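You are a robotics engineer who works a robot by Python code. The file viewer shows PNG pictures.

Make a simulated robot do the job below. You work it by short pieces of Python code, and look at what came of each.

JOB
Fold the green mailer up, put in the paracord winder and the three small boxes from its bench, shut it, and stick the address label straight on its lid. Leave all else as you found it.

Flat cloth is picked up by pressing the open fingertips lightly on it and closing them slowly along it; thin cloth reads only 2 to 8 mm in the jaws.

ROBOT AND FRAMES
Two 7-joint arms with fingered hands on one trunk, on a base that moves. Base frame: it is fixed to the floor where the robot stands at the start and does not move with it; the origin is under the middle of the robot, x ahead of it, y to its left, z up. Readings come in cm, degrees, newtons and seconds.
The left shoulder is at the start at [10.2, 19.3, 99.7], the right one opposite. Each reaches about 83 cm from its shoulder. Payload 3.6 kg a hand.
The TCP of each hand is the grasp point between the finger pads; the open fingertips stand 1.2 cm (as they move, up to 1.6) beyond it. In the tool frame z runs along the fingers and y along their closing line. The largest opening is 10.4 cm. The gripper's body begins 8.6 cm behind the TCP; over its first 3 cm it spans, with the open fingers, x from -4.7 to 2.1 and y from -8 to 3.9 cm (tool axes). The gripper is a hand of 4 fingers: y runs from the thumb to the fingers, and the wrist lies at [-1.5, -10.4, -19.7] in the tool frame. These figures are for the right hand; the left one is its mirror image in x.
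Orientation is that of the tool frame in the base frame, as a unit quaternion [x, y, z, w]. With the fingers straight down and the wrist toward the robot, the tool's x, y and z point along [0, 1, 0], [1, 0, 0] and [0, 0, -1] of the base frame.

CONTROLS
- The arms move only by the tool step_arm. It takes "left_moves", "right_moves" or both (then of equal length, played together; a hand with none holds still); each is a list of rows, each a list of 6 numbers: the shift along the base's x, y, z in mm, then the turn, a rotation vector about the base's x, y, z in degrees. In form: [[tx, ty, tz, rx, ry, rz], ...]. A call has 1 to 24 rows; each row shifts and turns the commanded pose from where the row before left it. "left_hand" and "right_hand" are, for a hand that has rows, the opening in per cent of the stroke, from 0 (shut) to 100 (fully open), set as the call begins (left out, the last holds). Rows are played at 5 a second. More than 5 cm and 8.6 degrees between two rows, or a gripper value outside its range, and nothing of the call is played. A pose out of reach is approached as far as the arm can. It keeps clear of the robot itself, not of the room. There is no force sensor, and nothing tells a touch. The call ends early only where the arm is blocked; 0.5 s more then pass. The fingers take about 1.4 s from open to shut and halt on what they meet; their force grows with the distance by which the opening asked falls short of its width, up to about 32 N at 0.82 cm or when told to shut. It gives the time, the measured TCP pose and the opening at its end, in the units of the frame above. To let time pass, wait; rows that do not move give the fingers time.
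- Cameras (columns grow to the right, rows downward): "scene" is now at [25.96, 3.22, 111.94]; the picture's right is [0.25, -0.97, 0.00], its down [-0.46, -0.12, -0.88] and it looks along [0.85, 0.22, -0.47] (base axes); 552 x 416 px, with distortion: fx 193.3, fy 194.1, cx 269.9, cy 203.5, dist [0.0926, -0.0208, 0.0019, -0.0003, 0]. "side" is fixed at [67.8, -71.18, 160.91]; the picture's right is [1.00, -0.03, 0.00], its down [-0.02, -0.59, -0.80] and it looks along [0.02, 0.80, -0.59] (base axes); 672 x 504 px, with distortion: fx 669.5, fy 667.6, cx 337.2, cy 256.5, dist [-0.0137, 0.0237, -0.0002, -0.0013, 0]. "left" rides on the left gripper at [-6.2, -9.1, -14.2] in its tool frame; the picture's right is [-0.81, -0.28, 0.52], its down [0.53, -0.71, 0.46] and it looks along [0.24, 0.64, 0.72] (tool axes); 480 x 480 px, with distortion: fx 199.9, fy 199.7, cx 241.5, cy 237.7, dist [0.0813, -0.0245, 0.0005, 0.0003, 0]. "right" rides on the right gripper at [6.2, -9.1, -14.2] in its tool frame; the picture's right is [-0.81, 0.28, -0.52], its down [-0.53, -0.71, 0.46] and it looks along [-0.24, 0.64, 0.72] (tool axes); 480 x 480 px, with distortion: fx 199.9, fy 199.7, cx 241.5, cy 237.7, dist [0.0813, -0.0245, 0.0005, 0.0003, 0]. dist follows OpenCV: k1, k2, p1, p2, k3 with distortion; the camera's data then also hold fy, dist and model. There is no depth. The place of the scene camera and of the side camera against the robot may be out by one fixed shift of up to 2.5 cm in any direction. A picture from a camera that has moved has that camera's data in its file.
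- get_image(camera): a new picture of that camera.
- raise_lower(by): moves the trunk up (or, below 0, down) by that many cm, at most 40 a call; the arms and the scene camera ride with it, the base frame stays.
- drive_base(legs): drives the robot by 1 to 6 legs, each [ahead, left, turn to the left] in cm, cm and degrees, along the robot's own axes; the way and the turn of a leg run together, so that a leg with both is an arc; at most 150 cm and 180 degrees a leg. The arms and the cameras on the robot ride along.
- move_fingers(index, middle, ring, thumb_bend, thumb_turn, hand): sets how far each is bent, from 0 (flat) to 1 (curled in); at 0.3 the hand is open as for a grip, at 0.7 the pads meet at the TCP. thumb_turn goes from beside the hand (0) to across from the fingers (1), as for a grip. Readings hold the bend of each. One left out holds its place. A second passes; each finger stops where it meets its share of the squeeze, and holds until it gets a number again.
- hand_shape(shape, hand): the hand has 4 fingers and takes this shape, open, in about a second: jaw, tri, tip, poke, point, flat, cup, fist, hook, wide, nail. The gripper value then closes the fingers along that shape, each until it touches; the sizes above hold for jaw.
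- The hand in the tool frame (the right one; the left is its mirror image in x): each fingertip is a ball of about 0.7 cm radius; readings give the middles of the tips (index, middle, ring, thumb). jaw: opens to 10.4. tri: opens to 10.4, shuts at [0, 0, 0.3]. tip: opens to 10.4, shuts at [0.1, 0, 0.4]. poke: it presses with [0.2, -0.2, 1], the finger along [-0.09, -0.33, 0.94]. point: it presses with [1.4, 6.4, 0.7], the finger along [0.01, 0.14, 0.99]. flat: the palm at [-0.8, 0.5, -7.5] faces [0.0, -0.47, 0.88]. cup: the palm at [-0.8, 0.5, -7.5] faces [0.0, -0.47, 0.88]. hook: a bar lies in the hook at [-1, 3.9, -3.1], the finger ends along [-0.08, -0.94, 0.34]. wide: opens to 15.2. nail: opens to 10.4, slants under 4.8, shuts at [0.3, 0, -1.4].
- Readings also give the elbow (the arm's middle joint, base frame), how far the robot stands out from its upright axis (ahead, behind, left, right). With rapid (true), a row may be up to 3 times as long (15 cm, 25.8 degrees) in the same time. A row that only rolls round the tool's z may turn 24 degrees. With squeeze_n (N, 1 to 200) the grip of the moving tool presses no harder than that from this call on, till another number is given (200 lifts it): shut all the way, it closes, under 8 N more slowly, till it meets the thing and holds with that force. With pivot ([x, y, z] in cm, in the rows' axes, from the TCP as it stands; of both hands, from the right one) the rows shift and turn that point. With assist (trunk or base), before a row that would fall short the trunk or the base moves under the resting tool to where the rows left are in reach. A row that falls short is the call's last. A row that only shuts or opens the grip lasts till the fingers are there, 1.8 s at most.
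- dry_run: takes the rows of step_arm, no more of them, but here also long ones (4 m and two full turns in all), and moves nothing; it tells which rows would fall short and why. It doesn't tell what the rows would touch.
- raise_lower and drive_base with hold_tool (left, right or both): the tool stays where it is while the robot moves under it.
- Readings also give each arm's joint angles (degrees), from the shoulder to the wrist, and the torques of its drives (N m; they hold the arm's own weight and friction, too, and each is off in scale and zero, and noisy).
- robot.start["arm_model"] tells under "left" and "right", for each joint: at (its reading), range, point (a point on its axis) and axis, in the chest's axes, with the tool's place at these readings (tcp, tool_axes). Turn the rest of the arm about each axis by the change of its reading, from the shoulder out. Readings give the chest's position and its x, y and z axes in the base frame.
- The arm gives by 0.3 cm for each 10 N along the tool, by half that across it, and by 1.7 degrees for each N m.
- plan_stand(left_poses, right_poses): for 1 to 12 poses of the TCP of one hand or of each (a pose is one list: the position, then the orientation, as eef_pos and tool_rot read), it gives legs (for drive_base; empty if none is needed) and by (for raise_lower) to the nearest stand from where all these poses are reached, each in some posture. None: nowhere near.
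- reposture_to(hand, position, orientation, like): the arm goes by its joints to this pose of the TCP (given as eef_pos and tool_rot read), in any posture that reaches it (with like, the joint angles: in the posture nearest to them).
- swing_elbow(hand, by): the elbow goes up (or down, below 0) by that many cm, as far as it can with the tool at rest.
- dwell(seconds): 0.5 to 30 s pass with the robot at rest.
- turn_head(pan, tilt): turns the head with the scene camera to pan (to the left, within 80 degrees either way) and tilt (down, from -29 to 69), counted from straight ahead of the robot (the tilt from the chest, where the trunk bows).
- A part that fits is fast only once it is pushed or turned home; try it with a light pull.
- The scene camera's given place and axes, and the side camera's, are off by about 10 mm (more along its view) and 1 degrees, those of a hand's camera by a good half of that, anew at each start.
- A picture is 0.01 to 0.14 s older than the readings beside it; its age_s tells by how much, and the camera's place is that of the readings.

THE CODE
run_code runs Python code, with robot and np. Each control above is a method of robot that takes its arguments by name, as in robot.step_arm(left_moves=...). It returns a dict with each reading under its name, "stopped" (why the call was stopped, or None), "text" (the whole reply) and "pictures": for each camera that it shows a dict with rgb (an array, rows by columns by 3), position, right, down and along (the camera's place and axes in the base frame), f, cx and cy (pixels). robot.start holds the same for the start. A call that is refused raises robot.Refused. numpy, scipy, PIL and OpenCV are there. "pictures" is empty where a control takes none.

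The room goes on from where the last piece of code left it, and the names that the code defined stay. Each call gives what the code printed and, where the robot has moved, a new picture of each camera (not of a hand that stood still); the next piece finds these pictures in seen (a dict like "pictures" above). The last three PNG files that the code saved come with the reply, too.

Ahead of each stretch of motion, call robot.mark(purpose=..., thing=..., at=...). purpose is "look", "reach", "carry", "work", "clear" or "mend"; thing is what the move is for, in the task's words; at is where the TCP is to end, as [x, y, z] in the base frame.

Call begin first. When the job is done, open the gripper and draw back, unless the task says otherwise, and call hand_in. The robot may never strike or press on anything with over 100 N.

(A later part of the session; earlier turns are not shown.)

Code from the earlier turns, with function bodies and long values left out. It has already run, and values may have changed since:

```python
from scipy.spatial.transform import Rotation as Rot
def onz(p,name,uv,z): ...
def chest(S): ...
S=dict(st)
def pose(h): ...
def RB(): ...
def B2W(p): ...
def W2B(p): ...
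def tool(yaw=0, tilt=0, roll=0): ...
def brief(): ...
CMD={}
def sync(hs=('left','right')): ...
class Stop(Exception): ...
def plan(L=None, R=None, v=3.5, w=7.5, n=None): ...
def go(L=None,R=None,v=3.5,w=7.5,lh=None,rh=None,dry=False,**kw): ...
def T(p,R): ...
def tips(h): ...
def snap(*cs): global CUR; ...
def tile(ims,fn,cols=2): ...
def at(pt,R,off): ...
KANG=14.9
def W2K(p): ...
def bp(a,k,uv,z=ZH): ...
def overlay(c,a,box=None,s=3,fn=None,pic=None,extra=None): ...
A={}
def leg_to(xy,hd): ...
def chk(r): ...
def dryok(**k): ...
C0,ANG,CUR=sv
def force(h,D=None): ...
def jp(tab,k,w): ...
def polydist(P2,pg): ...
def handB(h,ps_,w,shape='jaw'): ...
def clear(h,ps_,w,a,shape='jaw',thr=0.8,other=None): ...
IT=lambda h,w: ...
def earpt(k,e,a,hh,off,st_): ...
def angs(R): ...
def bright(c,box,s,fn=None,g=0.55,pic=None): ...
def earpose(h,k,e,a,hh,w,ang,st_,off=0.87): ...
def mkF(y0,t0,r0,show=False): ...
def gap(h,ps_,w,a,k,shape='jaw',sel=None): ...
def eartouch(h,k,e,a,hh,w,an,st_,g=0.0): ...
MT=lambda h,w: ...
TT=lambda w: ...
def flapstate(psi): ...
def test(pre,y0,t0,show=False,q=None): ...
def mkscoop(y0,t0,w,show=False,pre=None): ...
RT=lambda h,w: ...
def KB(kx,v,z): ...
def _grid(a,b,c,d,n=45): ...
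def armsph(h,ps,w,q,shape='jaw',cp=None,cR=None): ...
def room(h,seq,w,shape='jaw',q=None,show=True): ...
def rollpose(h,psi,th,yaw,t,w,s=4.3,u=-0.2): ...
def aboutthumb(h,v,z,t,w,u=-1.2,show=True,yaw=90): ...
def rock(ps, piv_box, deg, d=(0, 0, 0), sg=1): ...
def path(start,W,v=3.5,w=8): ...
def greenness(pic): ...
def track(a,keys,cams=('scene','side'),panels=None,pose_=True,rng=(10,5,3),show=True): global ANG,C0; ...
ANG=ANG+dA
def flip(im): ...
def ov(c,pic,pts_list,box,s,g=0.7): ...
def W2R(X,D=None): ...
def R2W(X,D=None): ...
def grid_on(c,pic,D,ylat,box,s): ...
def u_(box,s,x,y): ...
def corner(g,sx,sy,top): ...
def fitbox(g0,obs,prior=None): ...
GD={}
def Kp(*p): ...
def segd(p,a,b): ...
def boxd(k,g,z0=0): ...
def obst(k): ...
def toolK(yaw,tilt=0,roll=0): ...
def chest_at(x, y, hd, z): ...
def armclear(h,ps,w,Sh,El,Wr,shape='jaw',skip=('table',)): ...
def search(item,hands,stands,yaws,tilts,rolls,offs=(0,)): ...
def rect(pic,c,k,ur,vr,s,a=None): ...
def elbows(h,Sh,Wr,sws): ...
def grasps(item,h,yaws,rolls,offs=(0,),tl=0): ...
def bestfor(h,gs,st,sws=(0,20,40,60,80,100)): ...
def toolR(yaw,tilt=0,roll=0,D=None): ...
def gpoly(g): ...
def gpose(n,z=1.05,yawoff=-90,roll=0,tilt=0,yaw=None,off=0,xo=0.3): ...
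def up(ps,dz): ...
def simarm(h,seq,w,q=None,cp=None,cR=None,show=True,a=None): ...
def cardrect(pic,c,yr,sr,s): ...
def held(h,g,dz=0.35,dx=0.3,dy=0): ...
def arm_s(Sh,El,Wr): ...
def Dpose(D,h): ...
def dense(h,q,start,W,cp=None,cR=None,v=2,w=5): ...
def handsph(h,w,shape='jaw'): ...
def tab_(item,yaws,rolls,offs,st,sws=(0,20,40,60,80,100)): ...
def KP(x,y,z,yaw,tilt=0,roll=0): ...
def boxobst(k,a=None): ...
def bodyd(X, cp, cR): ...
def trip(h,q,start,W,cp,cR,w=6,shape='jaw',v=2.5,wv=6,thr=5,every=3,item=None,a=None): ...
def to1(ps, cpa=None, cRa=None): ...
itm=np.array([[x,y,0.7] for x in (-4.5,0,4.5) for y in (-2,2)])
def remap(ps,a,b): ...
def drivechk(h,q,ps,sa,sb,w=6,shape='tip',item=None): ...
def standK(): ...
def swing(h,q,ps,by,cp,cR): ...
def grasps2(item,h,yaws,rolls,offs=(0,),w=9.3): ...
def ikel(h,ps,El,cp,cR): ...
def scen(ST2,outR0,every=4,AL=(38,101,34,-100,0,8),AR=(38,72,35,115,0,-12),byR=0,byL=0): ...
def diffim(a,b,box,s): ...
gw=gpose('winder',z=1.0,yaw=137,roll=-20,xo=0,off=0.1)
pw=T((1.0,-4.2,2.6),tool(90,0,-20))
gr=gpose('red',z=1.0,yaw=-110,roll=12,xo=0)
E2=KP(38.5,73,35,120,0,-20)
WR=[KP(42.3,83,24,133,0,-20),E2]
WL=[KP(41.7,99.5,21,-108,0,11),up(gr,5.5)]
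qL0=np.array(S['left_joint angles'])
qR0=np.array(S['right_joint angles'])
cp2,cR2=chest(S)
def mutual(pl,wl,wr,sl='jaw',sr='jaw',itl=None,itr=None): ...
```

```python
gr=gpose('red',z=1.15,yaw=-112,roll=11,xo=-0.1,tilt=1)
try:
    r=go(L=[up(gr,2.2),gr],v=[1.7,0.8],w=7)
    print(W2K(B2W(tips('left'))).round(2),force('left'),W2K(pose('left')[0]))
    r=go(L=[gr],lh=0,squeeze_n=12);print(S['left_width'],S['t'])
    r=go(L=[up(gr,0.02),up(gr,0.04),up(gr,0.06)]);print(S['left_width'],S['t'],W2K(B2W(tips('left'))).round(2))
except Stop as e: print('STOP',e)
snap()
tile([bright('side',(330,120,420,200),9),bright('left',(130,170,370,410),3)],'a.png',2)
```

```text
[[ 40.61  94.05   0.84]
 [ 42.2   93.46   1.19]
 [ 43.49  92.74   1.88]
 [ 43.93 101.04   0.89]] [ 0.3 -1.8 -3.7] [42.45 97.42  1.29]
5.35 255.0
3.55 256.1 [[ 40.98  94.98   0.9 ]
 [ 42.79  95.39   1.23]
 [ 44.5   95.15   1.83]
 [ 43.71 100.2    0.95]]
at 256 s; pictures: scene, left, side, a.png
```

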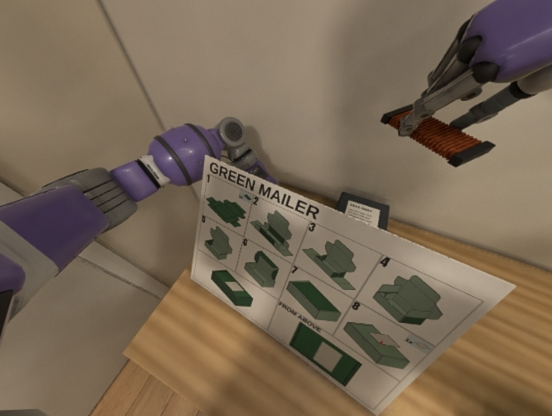

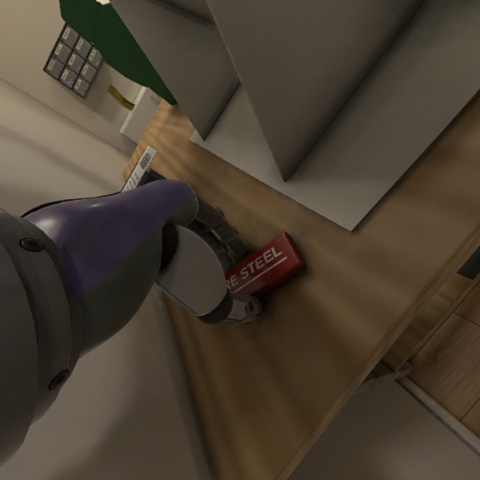

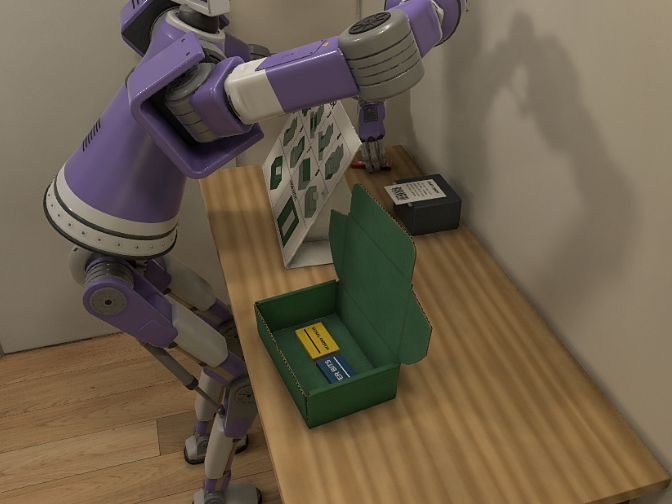

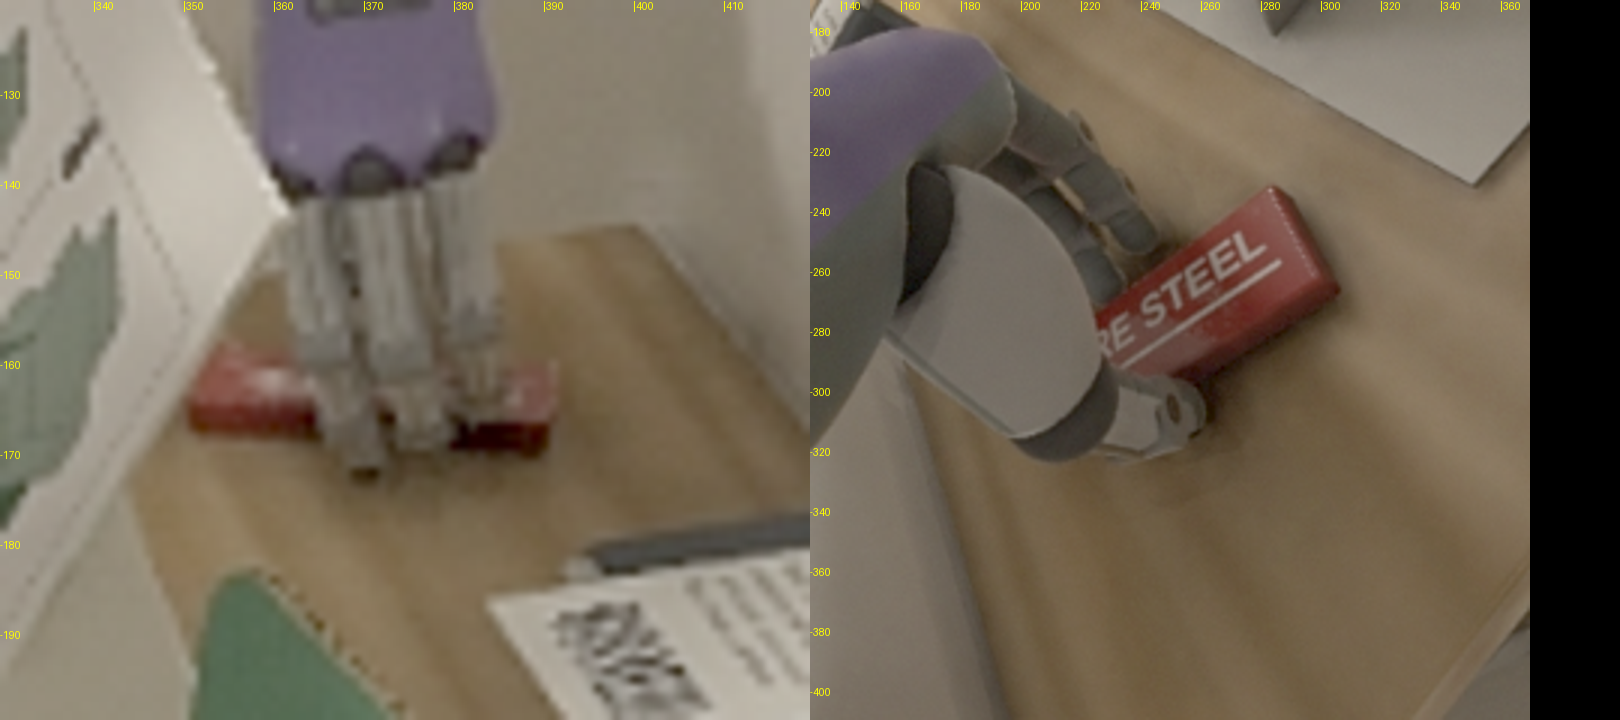

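```python
try:
    r=go(L=[up(gr,0.14),up(gr,0.2),up(gr,0.24),up(gr,0.26)]);print(S['left_width'],S['t'],W2K(B2W(tips('left'))).round(2))
    robot.mark(purpose='carry',thing='red small box',at=list(map(float,B2W((1.2,4.8,2.4)).round(1))))
    r=go(L=[up(gr,2),up(gr,7)],v=[0.6,1.8]);print(S['left_width'],S['t'],S['left_fingertips'])
except Stop as e: print('STOP',e)
snap()
tile([bright('side',(330,110,420,190),9),bright('left',(130,170,370,410),3)],'a.png',2)
```

```text
2.57 257.4 [[ 41.29  96.2    0.98]
 [ 42.82  95.5    1.28]
 [ 44.39  95.2    1.97]
 [ 43.51 100.05   1.07]]
2.49 259.0 [[-0.62, 1.61, 0.37], [1.05, 1.59, 0.33], [2.66, 1.14, -0.01], [0.01, -2.79, 0.32]]
at 259 s; pictures: scene, left, side, a.png
```

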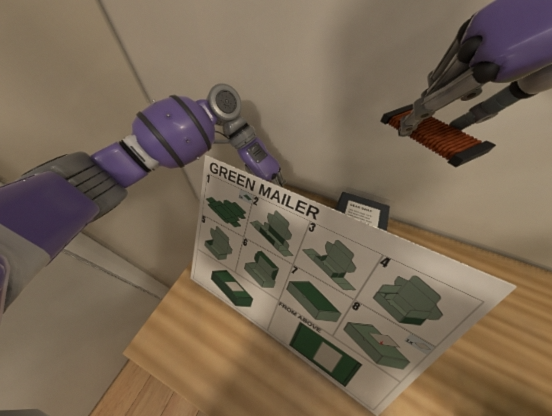

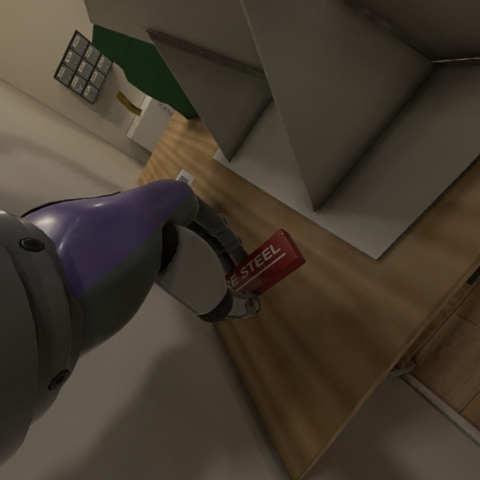

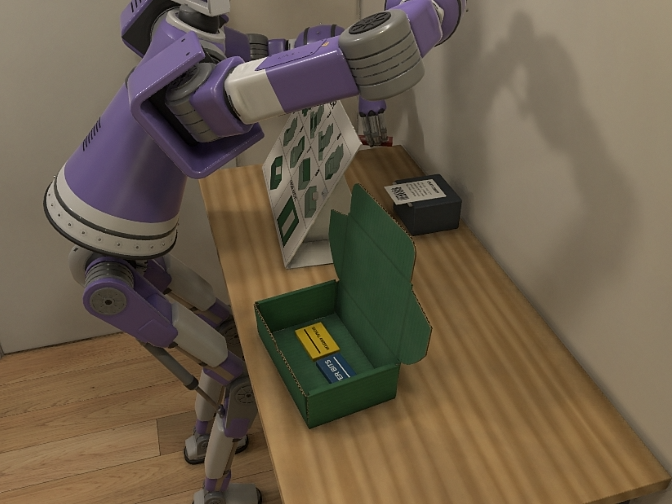

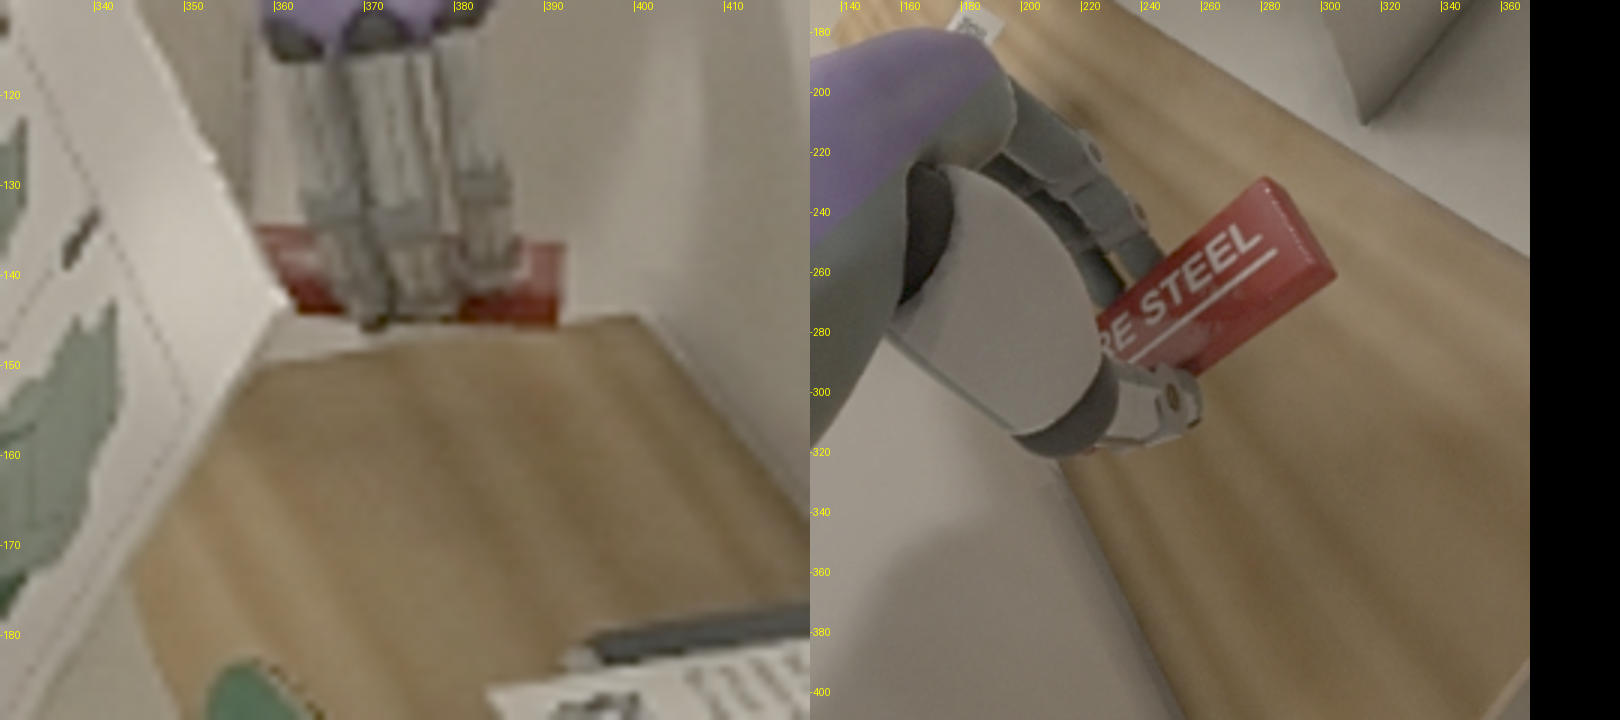

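```python
def itempts(ps,x,dims):
    l,w,h=dims;Rr=Rot.from_rotvec(np.radians(x[3:])).as_matrix()
    return {(sx,sy,sz):ps[0]+ps[1]@(np.array(x[:3])+Rr@[sx*l/2,sy*w/2,sz*h/2]) for sx in(1,-1) for sy in(1,-1) for sz in(1,-1)}
def itemlines(ps,x,dims):
    P_=itempts(ps,x,dims);return [([P_[(a,b,sz)] for a,b in ((1,1),(1,-1),(-1,-1),(-1,1),(1,1))],c) for sz,c in ((-1,'magenta'),(1,'cyan'))]
xw=np.r_[0,-0.1,0.65,np.degrees((Rot.from_euler('y',-20,degrees=True)*Rot.from_euler('z',-21,degrees=True)).as_rotvec())]
xr=np.r_[0.1,-0.6,0.6,np.degrees((Rot.from_euler('y',11,degrees=True)).as_rotvec())]
for nm,x_ in (('w',xw),):
    print(W2K(np.array(list(itempts(pose('right'),x_,GD['winder'][3:]).values()))).round(1))
Iw=itemlines(pose('right'),xw,GD['winder'][3:]);Ir=itemlines(pose('left'),xr,GD['red'][3:])
tile([ov('scene',CUR['scene'],Iw,(370,80,510,180),5.5),ov('right',CUR['right'],Iw,(160,210,300,340),5.5),ov('left',CUR['left'],Ir,(200,210,320,330),6),ov('side',CUR['side'],Ir,(340,115,410,165),11)],'a.png',2)
```

```text
[[35.1 71.8 30.4]
 [34.4 71.4 31.3]
 [38.7 68.3 31.6]
 [38.1 67.9 32.5]
 [39.4 78.3 36.2]
 [38.7 77.9 37.1]
 [43.  74.8 37.4]
 [42.3 74.4 38.3]]
at 259 s; pictures: a.png
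```

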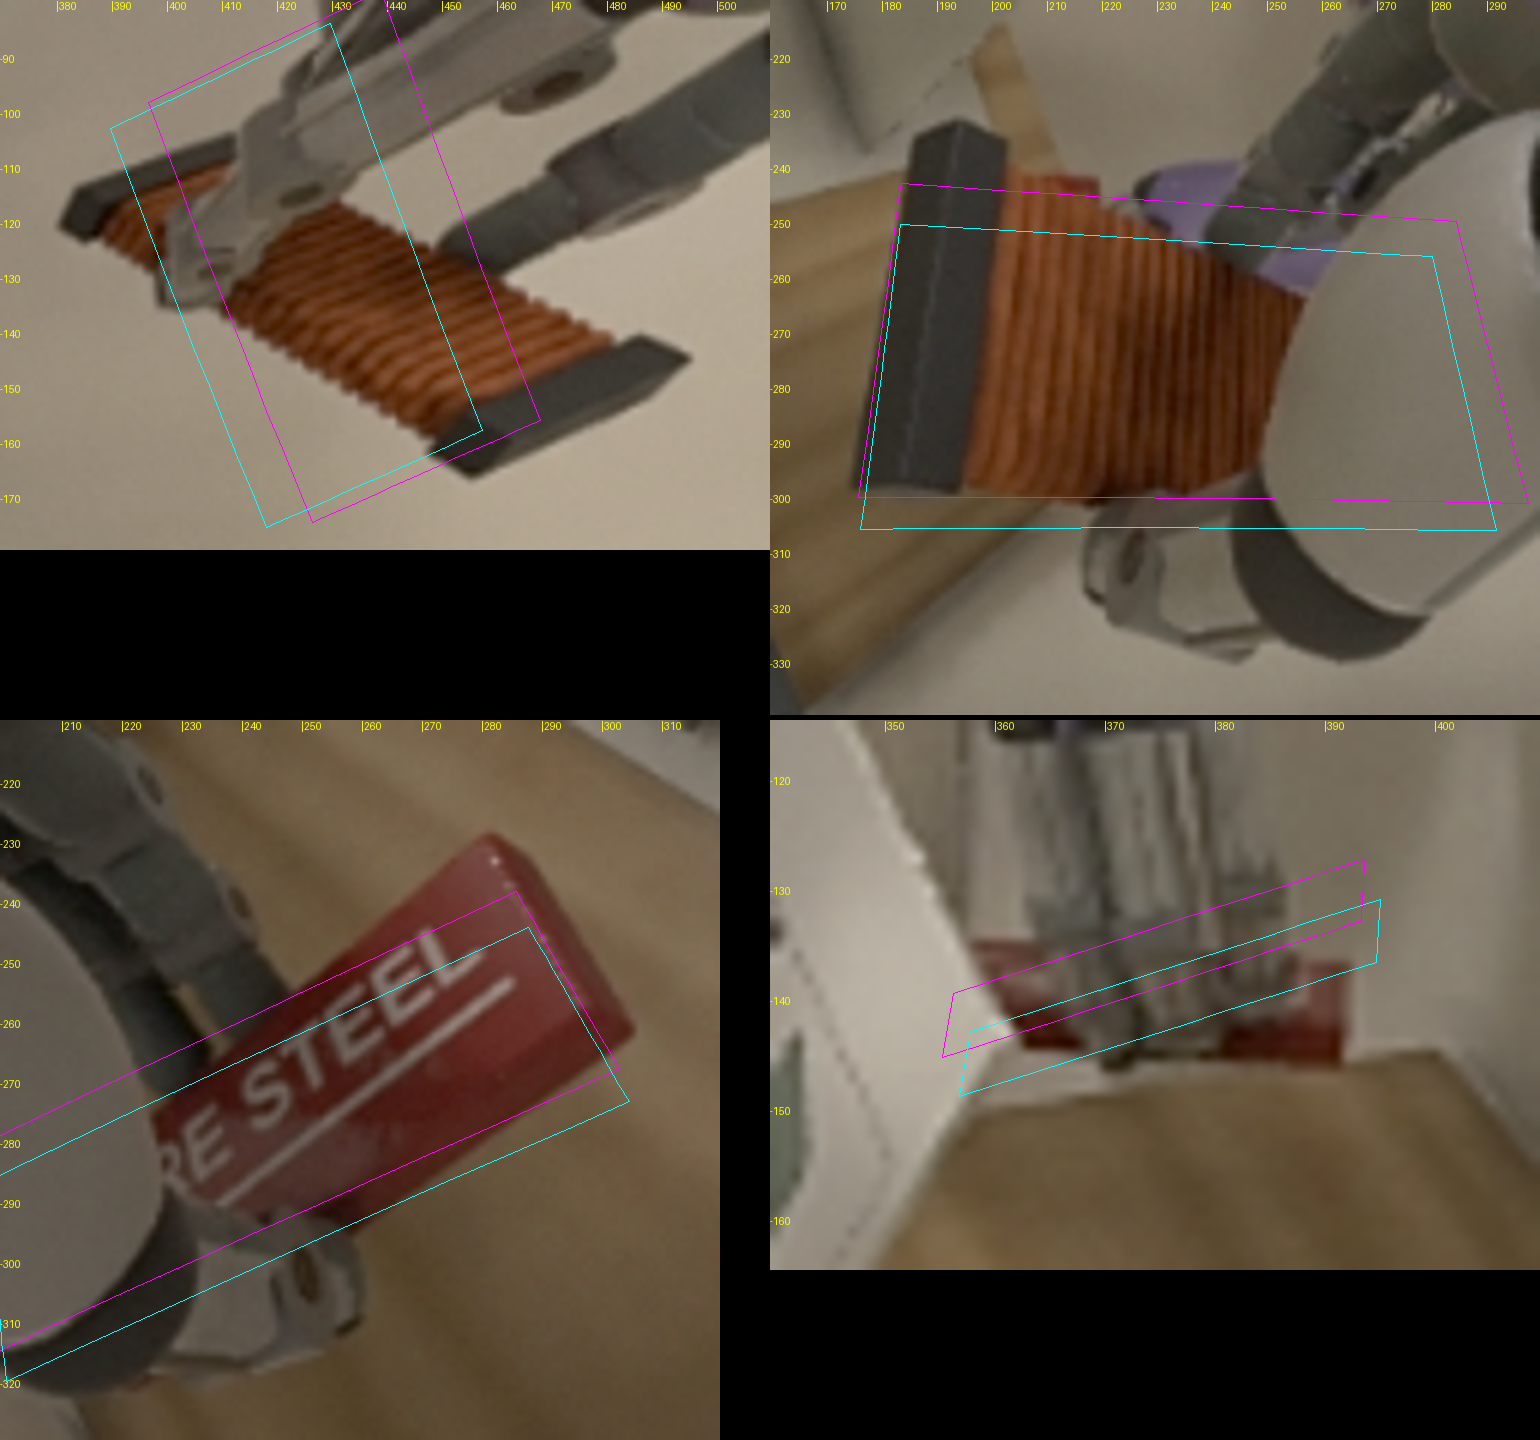

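```python
xw=np.r_[0,-0.1,0.6,np.degrees((Rot.from_euler('y',20,degrees=True)*Rot.from_euler('z',-19,degrees=True)).as_rotvec())]
xr=np.r_[0.1,-0.5,0.6,np.degrees((Rot.from_euler('y',-11,degrees=True)*Rot.from_euler('z',-3,degrees=True)).as_rotvec())]
print(W2K(np.array(list(itempts(pose('right'),xw,GD['winder'][3:]).values()))).round(1))
Iw=itemlines(pose('right'),xw,GD['winder'][3:]);Ir=itemlines(pose('left'),xr,GD['red'][3:])
tile([ov('scene',CUR['scene'],Iw,(370,80,510,180),5.5),ov('right',CUR['right'],Iw,(160,210,300,340),5.5),ov('left',CUR['left'],Ir,(200,210,320,330),6),ov('side',CUR['side'],Ir,(340,115,410,165),11)],'a.png',2)
```

```text
[[33.6 71.1 33.8]
 [33.6 71.1 35. ]
 [37.5 67.7 33.8]
 [37.5 67.7 35. ]
 [40.  78.5 33.8]
 [40.  78.5 35. ]
 [43.9 75.1 33.8]
 [43.9 75.1 35. ]]
at 259 s; pictures: a.png
```

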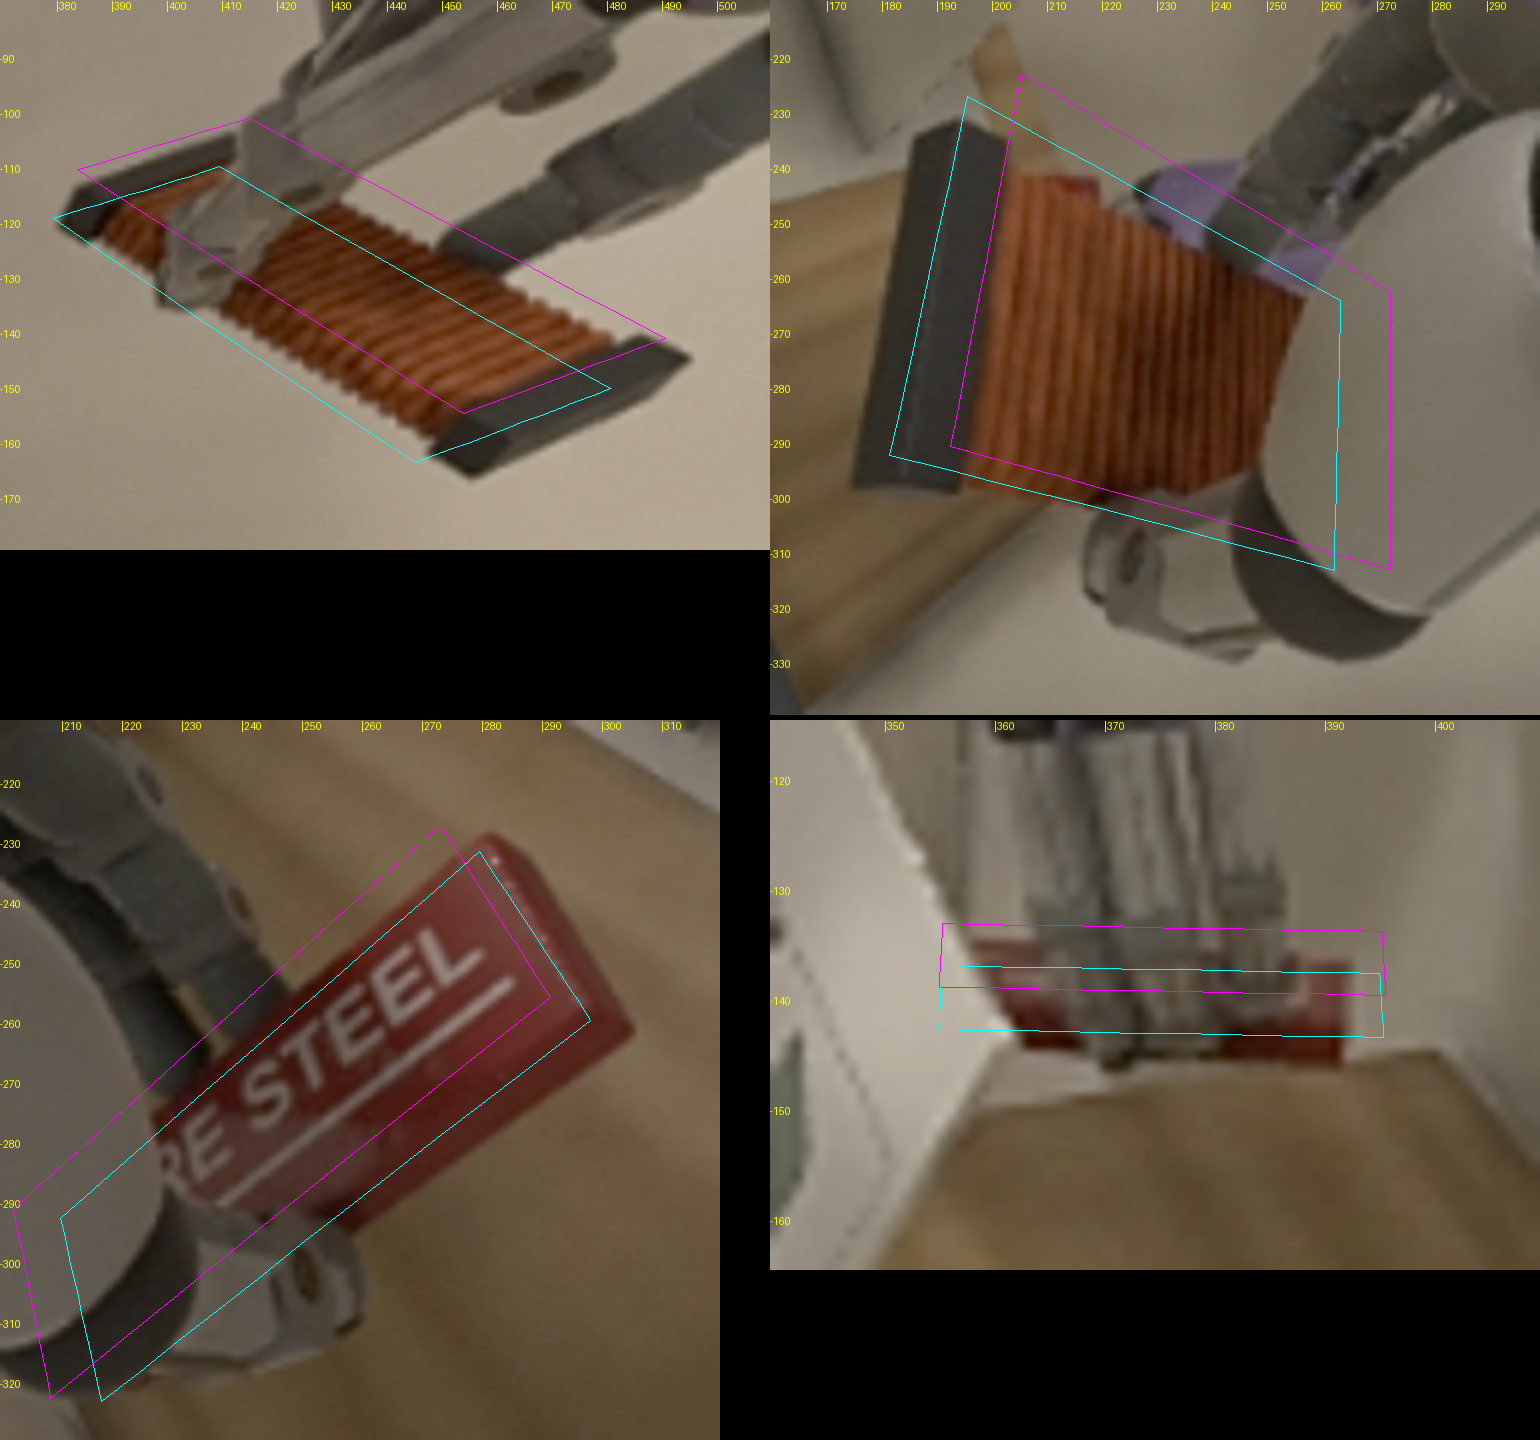

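```python
xw[:3]=[0.3,-0.3,0.75];xr[:3]=[-0.15,-0.6,0.8]
def itemsph(x,dims):
    l,w,h=dims;Rr=Rot.from_rotvec(np.radians(x[3:])).as_matrix()
    return np.array([np.array(x[:3])+Rr@[a*(l/2-0.5),b*(w/2-0.5),0] for a in (-1,-0.5,0,0.5,1) for b in (-1,1)])
iw=itemsph(xw,GD['winder'][3:]);ir=itemsph(xr,GD['red'][3:])
k=W2K(B2W((-48,0,0)));ST4=(k[0],k[1],ANG-KANG,120.2);ST2=standK();cp4,cR4=chest_at(*ST4);cp2,cR2=chest(S);print(ST4)
qL0=np.array(S['left_joint angles']);qR0=np.array(S['right_joint angles'])
WL=[KP(42,98,22,-108,0,11),KP(40,96,34,-102,0,11)]
qL=trip('left',qL0,CMD['left'],WL,cp2,cR2,2.5,'jaw',every=4,item=ir)
drivechk('left',qL,WL[-1],ST2,ST4,2.5,'jaw',ir);drivechk('right',qR0,CMD['right'],ST2,ST4,4.5,'tip',iw)
A4_=remap(WL[-1],(cp2,cR2),(cp4,cR4));E4_=remap(CMD['right'],(cp2,cR2),(cp4,cR4));print(W2B(A4_[0]),W2B(E4_[0]),angs(E4_[1]))
Rw=tool(70,0,-20);pw=at((0.9,-4.3,1.2+0.6),Rw,xw[:3]);Rr_=tool(-93,0,11);pr=at((1.2,4.8,0.98+0.5),Rr_,xr[:3]);print(W2B(pw[0]),W2B(pr[0]))
DR=[(pw[0]+RB()@[-1.2,0,13],Rw),(pw[0]+RB()@[-0.3,0,6.5],Rw),pw]
qR=trip('right',qR0,E4_,DR,cp4,cR4,4.5,'tip',every=3,item=iw)
DL=[(pr[0]+RB()@[-1.5,2,14],Rr_),(pr[0]+RB()@[-0.3,0,6.5],Rr_),pr]
qL2=trip('left',qL,A4_,DL,cp4,cR4,2.5,'jaw',every=3,item=ir)
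```

```text
(np.float64(-35.51669401291342), np.float64(28.044220110405117), np.float64(8.264072621701237), 120.2)
0 [42. 98. 11.] [ 71  48 -39  89  98 -89 -86]  el [ 17. 118.  25.] card/fore:3.9
4 [42. 98. 20.] [ 79  50 -36  94 102 -95 -75]  el [ 18. 119.  29.] 
8 [41. 97. 29.] [  90   49  -34   98  106 -101  -60]  el [ 20. 119.  32.] 
10 [40. 96. 34.] [  97   48  -33   98  108 -103  -52]  el [ 22. 118.  35.] 
worst {'card': (3.9, 'fore', 0), 'wall': (5.1, 'wrist', 0)}
drive left {'card': (6.0, 'item', np.float64(0.25)), 'strut': (9.5, 'item', np.float64(0.3)), 'wall': (8.7, 'item', np.float64(0.0))}
drive right {'card': (7.0, 'item', np.float64(0.4)), 'box': (5.1, 'item', np.float64(0.65))}
[-1.69 19.25 34.08] [-3.14 -3.75 35.08] [120.2  -0.1 -20.1]
[ 1.03 -4.03  2.61] [1.16 4.2  2.29]
0 [10. 31. 33.] [ 146   44 -106  106  137  -55  -70]  el [-3. -6. 51.] 
3 [11. 31. 26.] [ 149   44 -119  116  121  -35  -48]  el [-3. -7. 52.] 
6 [12. 31. 20.] [ 150   37 -132  121   81  -22    1]  el [-2. -4. 52.] box/item:4.4
9 [13. 31. 13.] [ 132   38 -123  121   50  -34   29]  el [ 1. -4. 45.] box/item:3.1
12 [13. 31.  7.] [ 121   37 -122  115   38  -33   32]  el [ 2. -3. 40.] box/item:1.9
14 [14. 31.  3.] [ 113   36 -121  110   32  -31   34]  el [ 2. -2. 37.] box/item:0.8
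worst {'box': (0.8, 'item', 14)}
0 [ 8. 52. 32.] [  94   48  -34  100  106 -100  -51]  el [-14.  73.  33.] 
3 [ 9. 48. 26.] [ 87  45 -38 106  98 -91 -47]  el [-14.  72.  30.] 
6 [10. 44. 20.] [ 82  41 -43 108  88 -84 -43]  el [-14.  70.  27.] box/item:4.3
9 [11. 41. 14.] [ 77  37 -48 107  80 -77 -42]  el [-13.  68.  24.] box/item:3.2
12 [12. 39.  9.] [ 73  34 -51 101  75 -72 -47]  el [-14.  66.  22.] box/item:1.8
15 [13. 39.  2.] [ 68  32 -53  95  73 -65 -54]  el [-15.  65.  20.] box/item:0.5
worst {'box': (0.5, 'item', 15)}
at 259 s; pictures: none, as the robot has not moved
```

```python
leg=leg_to(Kp(ST4[0],ST4[1],0),ST4[2]+KANG);print(leg)
if dryok(L=WL):
  try:
    robot.mark(purpose='carry',thing='red small box and paracord winder',at=list(map(float,pw[0].round(1))))
    r=go(L=WL,v=3.2,w=7);print(S['left_width'],S['right_width'])
    if S['left_width']>2.2:
        r=robot.drive_base(legs=[leg]);chk(r)
        r=robot.turn_head(pan=0,tilt=50);chk(r)
  except Stop as e: print('STOP',e)
  sync();brief();print(standK());snap()
  track(A,['F','B','lid'],('scene','side'),rng=(10,5,3))
  overlay('scene',A,(150,90,400,320),4,'a.png')
```

```text
[-32.3, -46.5, 8.4]
dry 8 every row is in reach
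left fingertips at the last pose, as now bent (base frame): [[78.4, 72.5, 113.4], [80.1, 72.6, 113.7], [81.6, 73.1, 114.4], [78.8, 76.9, 113.6]]
2.49 4.44
t 267.0 stop None robot [22.42, -10.56, 23.0] chest [27.41, -8.81, 120.2] bow 23.7
left B [-1.46 19.43 34.03] w 2.41 wide q [97.2, 48.2, -34.2, 97.7, 108.5, -102.8, -52.3] elbow [-20.06  41.68  34.86]
right B [-2.9  -3.36 34.73] w 4.44 tip q [145.9, 42.8, -103.0, 102.6, 140.2, -60.9, -75.5] elbow [-19.88 -37.98  51.32]
(np.float64(-36.23524825369674), np.float64(28.60657284980804), 8.1, 120.2)
{'F': 104.9, 'B': 84.5, 'lid': 0.6} [67.35  8.05 79.95] 23.02 n 378 med 0.56 K [12. 35.  0.]
at 267 s; pictures: scene, right, left, side, a.png
```

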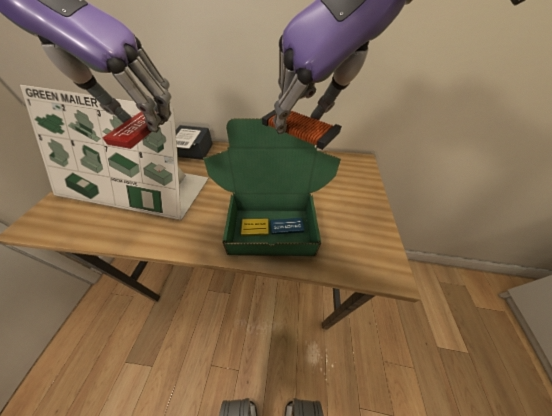

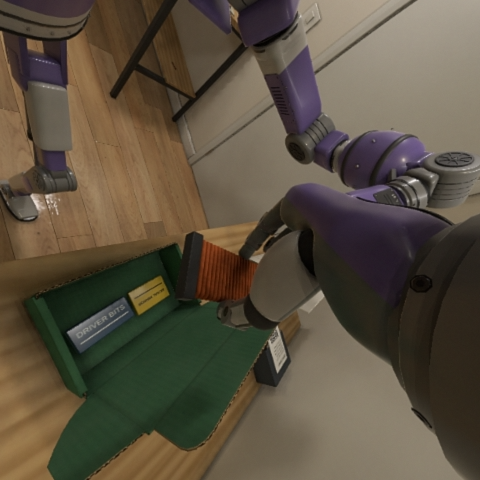

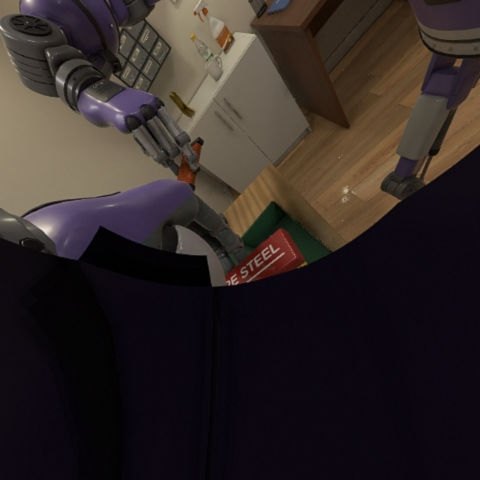

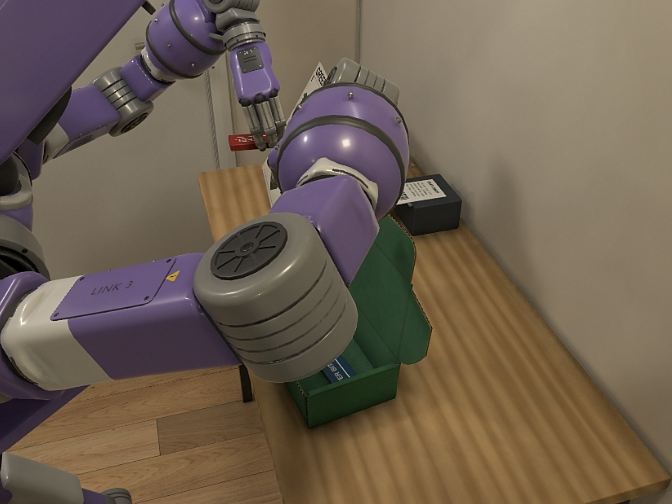

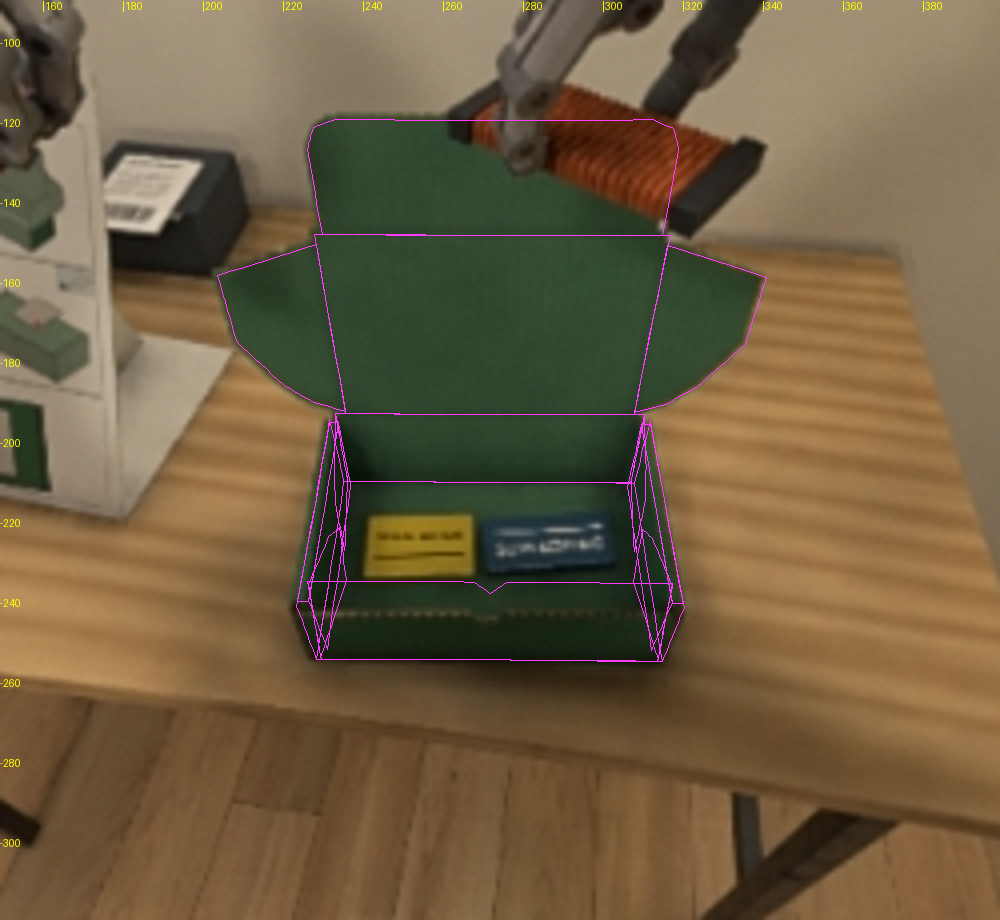

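```python
A.update(F=86,B=85.6,lid=-0.9)
track(A,[],('side',),rng=(5,3));track(A,[],('scene',),rng=(5,3))
cp4,cR4=chest(S);qL0=np.array(S['left_joint angles']);qR0=np.array(S['right_joint angles'])
print([W2B(onz(CUR['scene'],'scene',np.array(uv,float),81.0)[0]).round(1) for uv in [(241.5,218),(267.3,218),(267.3,233),(240,233),(269.5,219),(301,217.5),(302.5,230),(270.5,231.5)]])
Rr_=tool(-93,0,11);pr=at((1.4,4.9,0.98+0.5),Rr_,xr[:3])
DL=[(pr[0]+RB()@[-1.5,4,15],Rr_),(pr[0]+RB()@[-0.5,0.3,8],Rr_),up(pr,2.5),pr]
qL2=trip('left',qL0,CMD['left'],DL,cp4,cR4,2.5,'jaw',every=0,item=ir)
print(mutual(plan(DL,[CMD['right']],3,7),2.5,4.5,'jaw','tip',ir,iw))
if dryok(L=DL):
    robot.mark(purpose='carry',thing='red small box',at=list(map(float,pr[0].round(1))))
    try: r=go(L=DL,v=[3.6,3.0,2.0,0.8],w=7)
    except Stop as e: print('STOP',e)
    brief();print(force('left'));snap()
    tile([bright('left',(100,130,400,430),2.6),bright('right',(20,240,220,440),3.9)],'a.png',2)
```

```text
{} [67.4   7.91 79.95] 23.02 n 121 med 0.24 K [12.  34.9  0. ]
{} [67.28  8.23 79.95] 22.67 n 275 med 0.39 K [12.  35.2  0. ]
[array([3.6, 9. , 1. ]), array([3.7, 1.2, 1. ]), array([-1.5,  1.1,  1. ]), array([-1.5,  8.8,  1. ]), array([3.3, 0.5, 1. ]), array([ 4., -9.,  1.]), array([-0.3, -9. ,  1. ]), array([-1. ,  0.2,  1. ])]
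worst {'box': (0.5, 'item', 15)}
(5.8, 5, 'palm', 'item')
dry 12 every row is in reach
left fingertips at the last pose, as now bent (base frame): [[67.0, 11.0, 81.7], [68.6, 11.5, 82.0], [69.8, 12.5, 82.6], [66.0, 15.4, 81.9]]
t 270.7 stop None robot [22.42, -10.56, 23.0] chest [27.12, -8.91, 120.36] bow 23.6
left B [1.48 4.21 2.75] w 2.51 wide q [68.1, 32.2, -52.8, 94.0, 73.5, -65.8, -54.8] elbow [-22.02  33.8   20.12]
right B [-3.04 -3.65 34.85] w 4.44 tip q [145.8, 42.8, -103.0, 102.6, 140.2, -60.9, -75.5] elbow [-19.56 -38.44  51.32]
[-0.5 -1.  -6.2]
at 271 s; pictures: scene, left, side, a.png
```

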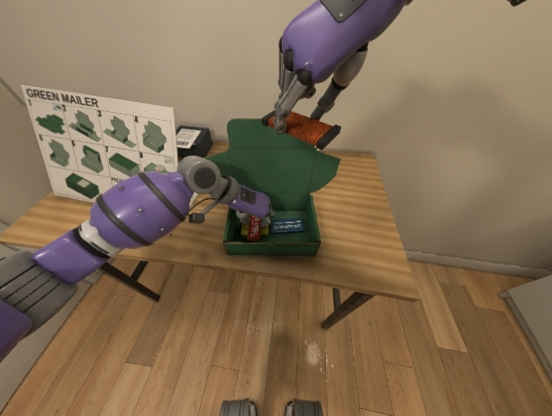

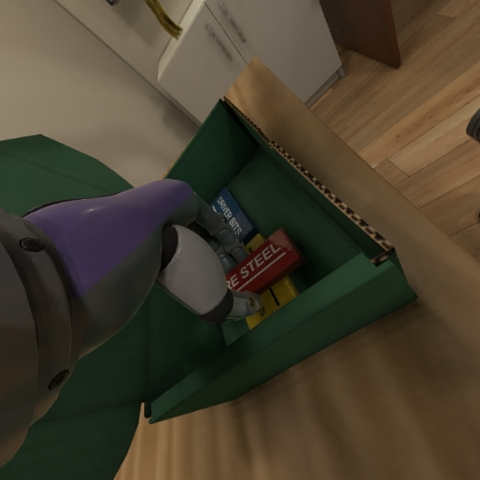

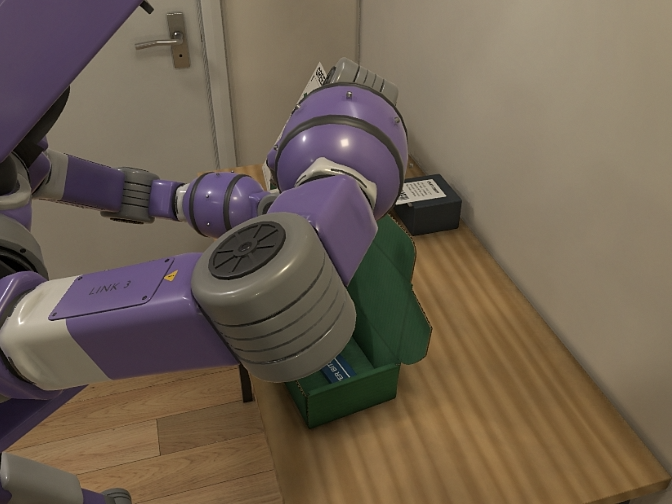

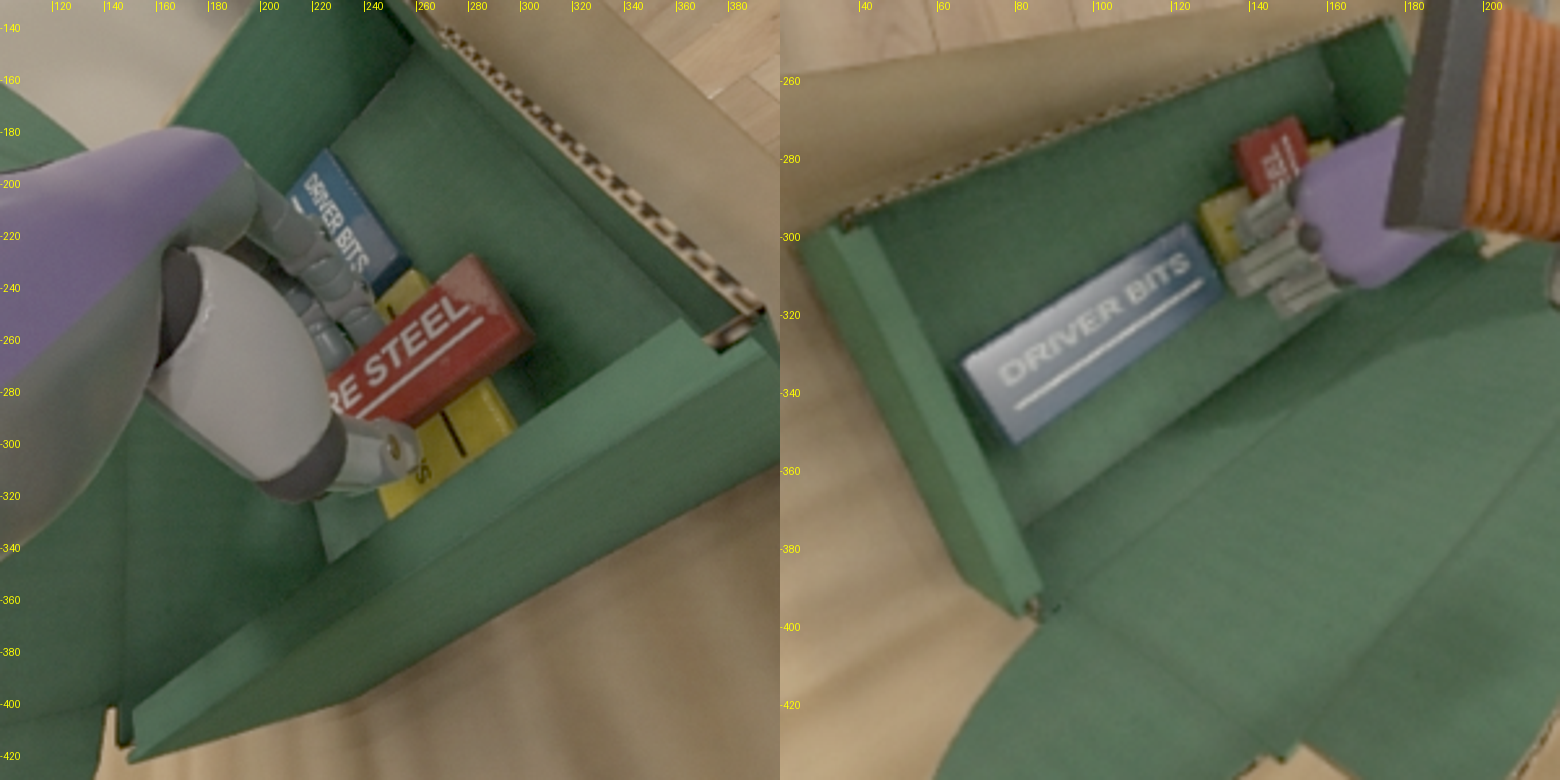

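```python
PTIP=np.array([0,0,0.35])
def wingpose(h,th,lid,rho,de,s=9.9,r=4.7,a=None):
    sg=1 if h=='left' else -1;k='wL' if h=='left' else 'wR';b=dict(a or A,lid=lid,wL=th,wR=th)
    pt=bp(b,k,(14.65+s,sg*(10.45+r)))[0];R=tool(sg*rho,0,-sg*(90-de))
    return at(pt,R,PTIP),b
FOLD=[(0,-1,20,30),(15,-3,27,30),(30,-3,35,30),(45,-3,43,30),(60,-3,51,30),(75,-2,59,30),(88,-1,66,30),(100,0,70,30),(102,12,70,26),(102,24,70,22),(102,36,70,18),(101,48,70,15)]
for f in FOLD:
    pl,b=wingpose('left',*f);pr_,_=wingpose('right',*f)
    print(f,W2B(pl[0]).round(1),'wrist',W2B(pl[0]+pl[1]@[1.5,-10.4,-19.7]).round(),clear('left',pl,0.3,b,'tip',0.8),mutual({'left':[pl],'right':[pr_]},0.3,0.3,'tip','tip'))
preL=wingpose('left',0,-1,20,30,s=10.6,r=9.3)[0];preR=wingpose('right',0,-1,20,30,s=10.6,r=9.3)[0]
print(W2B(preL[0]),clear('left',preL,10.4,A,'tip',3))
qL0=np.array(S['left_joint angles']);qR0=np.array(S['right_joint angles']);cp4,cR4=chest(S)
outL=[up(CMD['left'],3),T((0.3,5,10.5),tool(-88,0,8)),T((0,13,15.5),tool(-45,0,-12)),T((4,20,18),tool(0,0,-45)),preL]
qL=trip('left',qL0,CMD['left'],outL,cp4,cR4,4.5,'jaw',every=4)
qL=trip('left',qL,preL,[wingpose('left',*f)[0] for f in FOLD],cp4,cR4,0.3,'tip',every=3)
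```

```text
(0, -1, 20, 30) [ 8.8 15.4 17.4] wrist [-7. 29. 26.] idxtip/wL:-0.0 thtip/wL:-0.0 idx/wL:0.3 (28.3, 0, 'thtip', 'thtip')
(15, -3, 27, 30) [ 7.9 15.3 17.5] wrist [-9. 26. 26.] idxtip/wL:-0.0 thtip/wL:0.0 idx/wL:0.5 (27.8, 0, 'thtip', 'thtip')
(30, -3, 35, 30) [ 6.7 14.8 17.6] wrist [-12.  23.  26.] idxtip/wL:-0.0 thtip/wL:0.0 idx/wL:0.7 (26.6, 0, 'thtip', 'thtip')
(45, -3, 43, 30) [ 5.7 14.  17.8] wrist [-14.  20.  26.] idxtip/wL:-0.0 thtip/wL:0.0 (24.9, 0, 'thtip', 'thtip')
(60, -3, 51, 30) [ 5.  13.  17.9] wrist [-15.  16.  26.] idxtip/wL:-0.0 thtip/wL:0.0 (19.7, 0, 'cam', 'cam')
(75, -2, 59, 30) [ 4.3 11.8 17.9] wrist [-16.  12.  26.] idxtip/wL:-0.1 thtip/wL:-0.0 thumb/wL:0.6 (13.2, 0, 'cam', 'cam')
(88, -1, 66, 30) [ 3.9 10.7 17.8] wrist [-17.   8.  26.] idxtip/wL:-0.1 thtip/wL:-0.0 thumb/wL:0.4 (7.2, 0, 'wrist', 'wrist')
(100, 0, 70, 30) [ 3.8  9.7 17.7] wrist [-16.   6.  26.] idxtip/wL:-0.1 thtip/wL:-0.1 thumb/wL:0.2 (2.3, 0, 'wrist', 'wrist')
(102, 12, 70, 26) [ 1.8  9.6 16.7] wrist [-19.   6.  24.] idxtip/wL:-0.2 thtip/wL:-0.1 thumb/wL:0.1 (2.4, 0, 'wrist', 'wrist')
(102, 24, 70, 22) [-0.   9.6 15.3] wrist [-21.   6.  21.] idxtip/wL:-0.2 thtip/wL:-0.1 thumb/wL:0.0 (2.7, 0, 'wrist', 'wrist')
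(102, 36, 70, 18) [-1.5  9.6 13.5] wrist [-23.   6.  18.] idxtip/wL:-0.2 thtip/wL:-0.1 thumb/wL:-0.0 (3.0, 0, 'wrist', 'wrist')
(101, 48, 70, 15) [-2.5  9.7 11.4] wrist [-24.   7.  15.] idxtip/wL:-0.1 thtip/wL:-0.1 thumb/wL:0.1 (3.3, 0, 'wrist', 'wrist')
[ 8.85 20.03 18.08] 
0 [13. 40.  4.] [ 69  33 -53  95  74 -67 -53]  el [-14.  66.  21.] box/thumb:1.2
4 [12. 40. 11.] [ 74  35 -50 103  76 -74 -40]  el [-14.  67.  23.] box/thtip:3.1
8 [11. 44. 13.] [ 71  42 -43 107  76 -74 -19]  el [-16.  70.  24.] box/ring:3.1
12 [10. 48. 16.] [ 69  48 -38 110  77 -75   3]  el [-18.  72.  25.] box/ring:2.4
16 [11. 51. 17.] [ 62  53 -30 108  81 -66  14]  el [-22.  74.  25.] box/ring:1.1
20 [13. 54. 18.] [ 53  57 -23 108  82 -56  29]  el [-25.  75.  25.] box/idx:1.7 card/ring:4.7
24 [15. 56. 18.] [ 45  56 -17 108  76 -46  47]  el [-27.  75.  23.] box/idxtip:2.1 card/ring:2.6
27 [18. 56. 18.] [ 41  49 -14 108  62 -40  62]  el [-27.  72.  20.] card/ring:0.5 box/thtip:2.7
worst {'card': (0.5, 'ring', 27), 'strut': (5.7, 'ring', 27), 'box': (1.1, 'ring', 15)}
0 [18. 54. 18.] [ 42  46 -15 110  56 -42  66]  el [-27.  71.  19.] box/thtip:0.1 card/ring:2.4
3 [18. 51. 18.] [ 38  37 -12 118  36 -49  79]  el [-27.  68.  16.] box/idxtip:-0.8 card/ring:4.7
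6 [16. 50. 18.] [ 33  27 -11 127  14 -61  89]  el [-28.  63.  12.] box/idx:0.9
9 [15. 49. 18.] [ 31  16 -16 132  -8 -71  96]  el [-28.  57.  10.] box/idxtip:2.3
12 [14. 47. 18.] [ 31   6 -23 132 -30 -78 101]  el [-27.  51.   9.] box/idxtip:3.2
15 [12. 45. 17.] [ 25   2 -30 130 -47 -76 112]  el [-30.  48.   8.] trunk/fore:3.8
18 [ 8. 44. 11.] [ 10   9 -33 126 -64 -59 141]  el [-39.  51.   9.] box/ring:1.0 trunk/fore:3.4
worst {'card': (2.4, 'ring', 0), 'box': (-0.8, 'idxtip', 3), 'trunk': (2.7, 'fore', 16)}
at 271 s; pictures: none, as the robot has not moved
```

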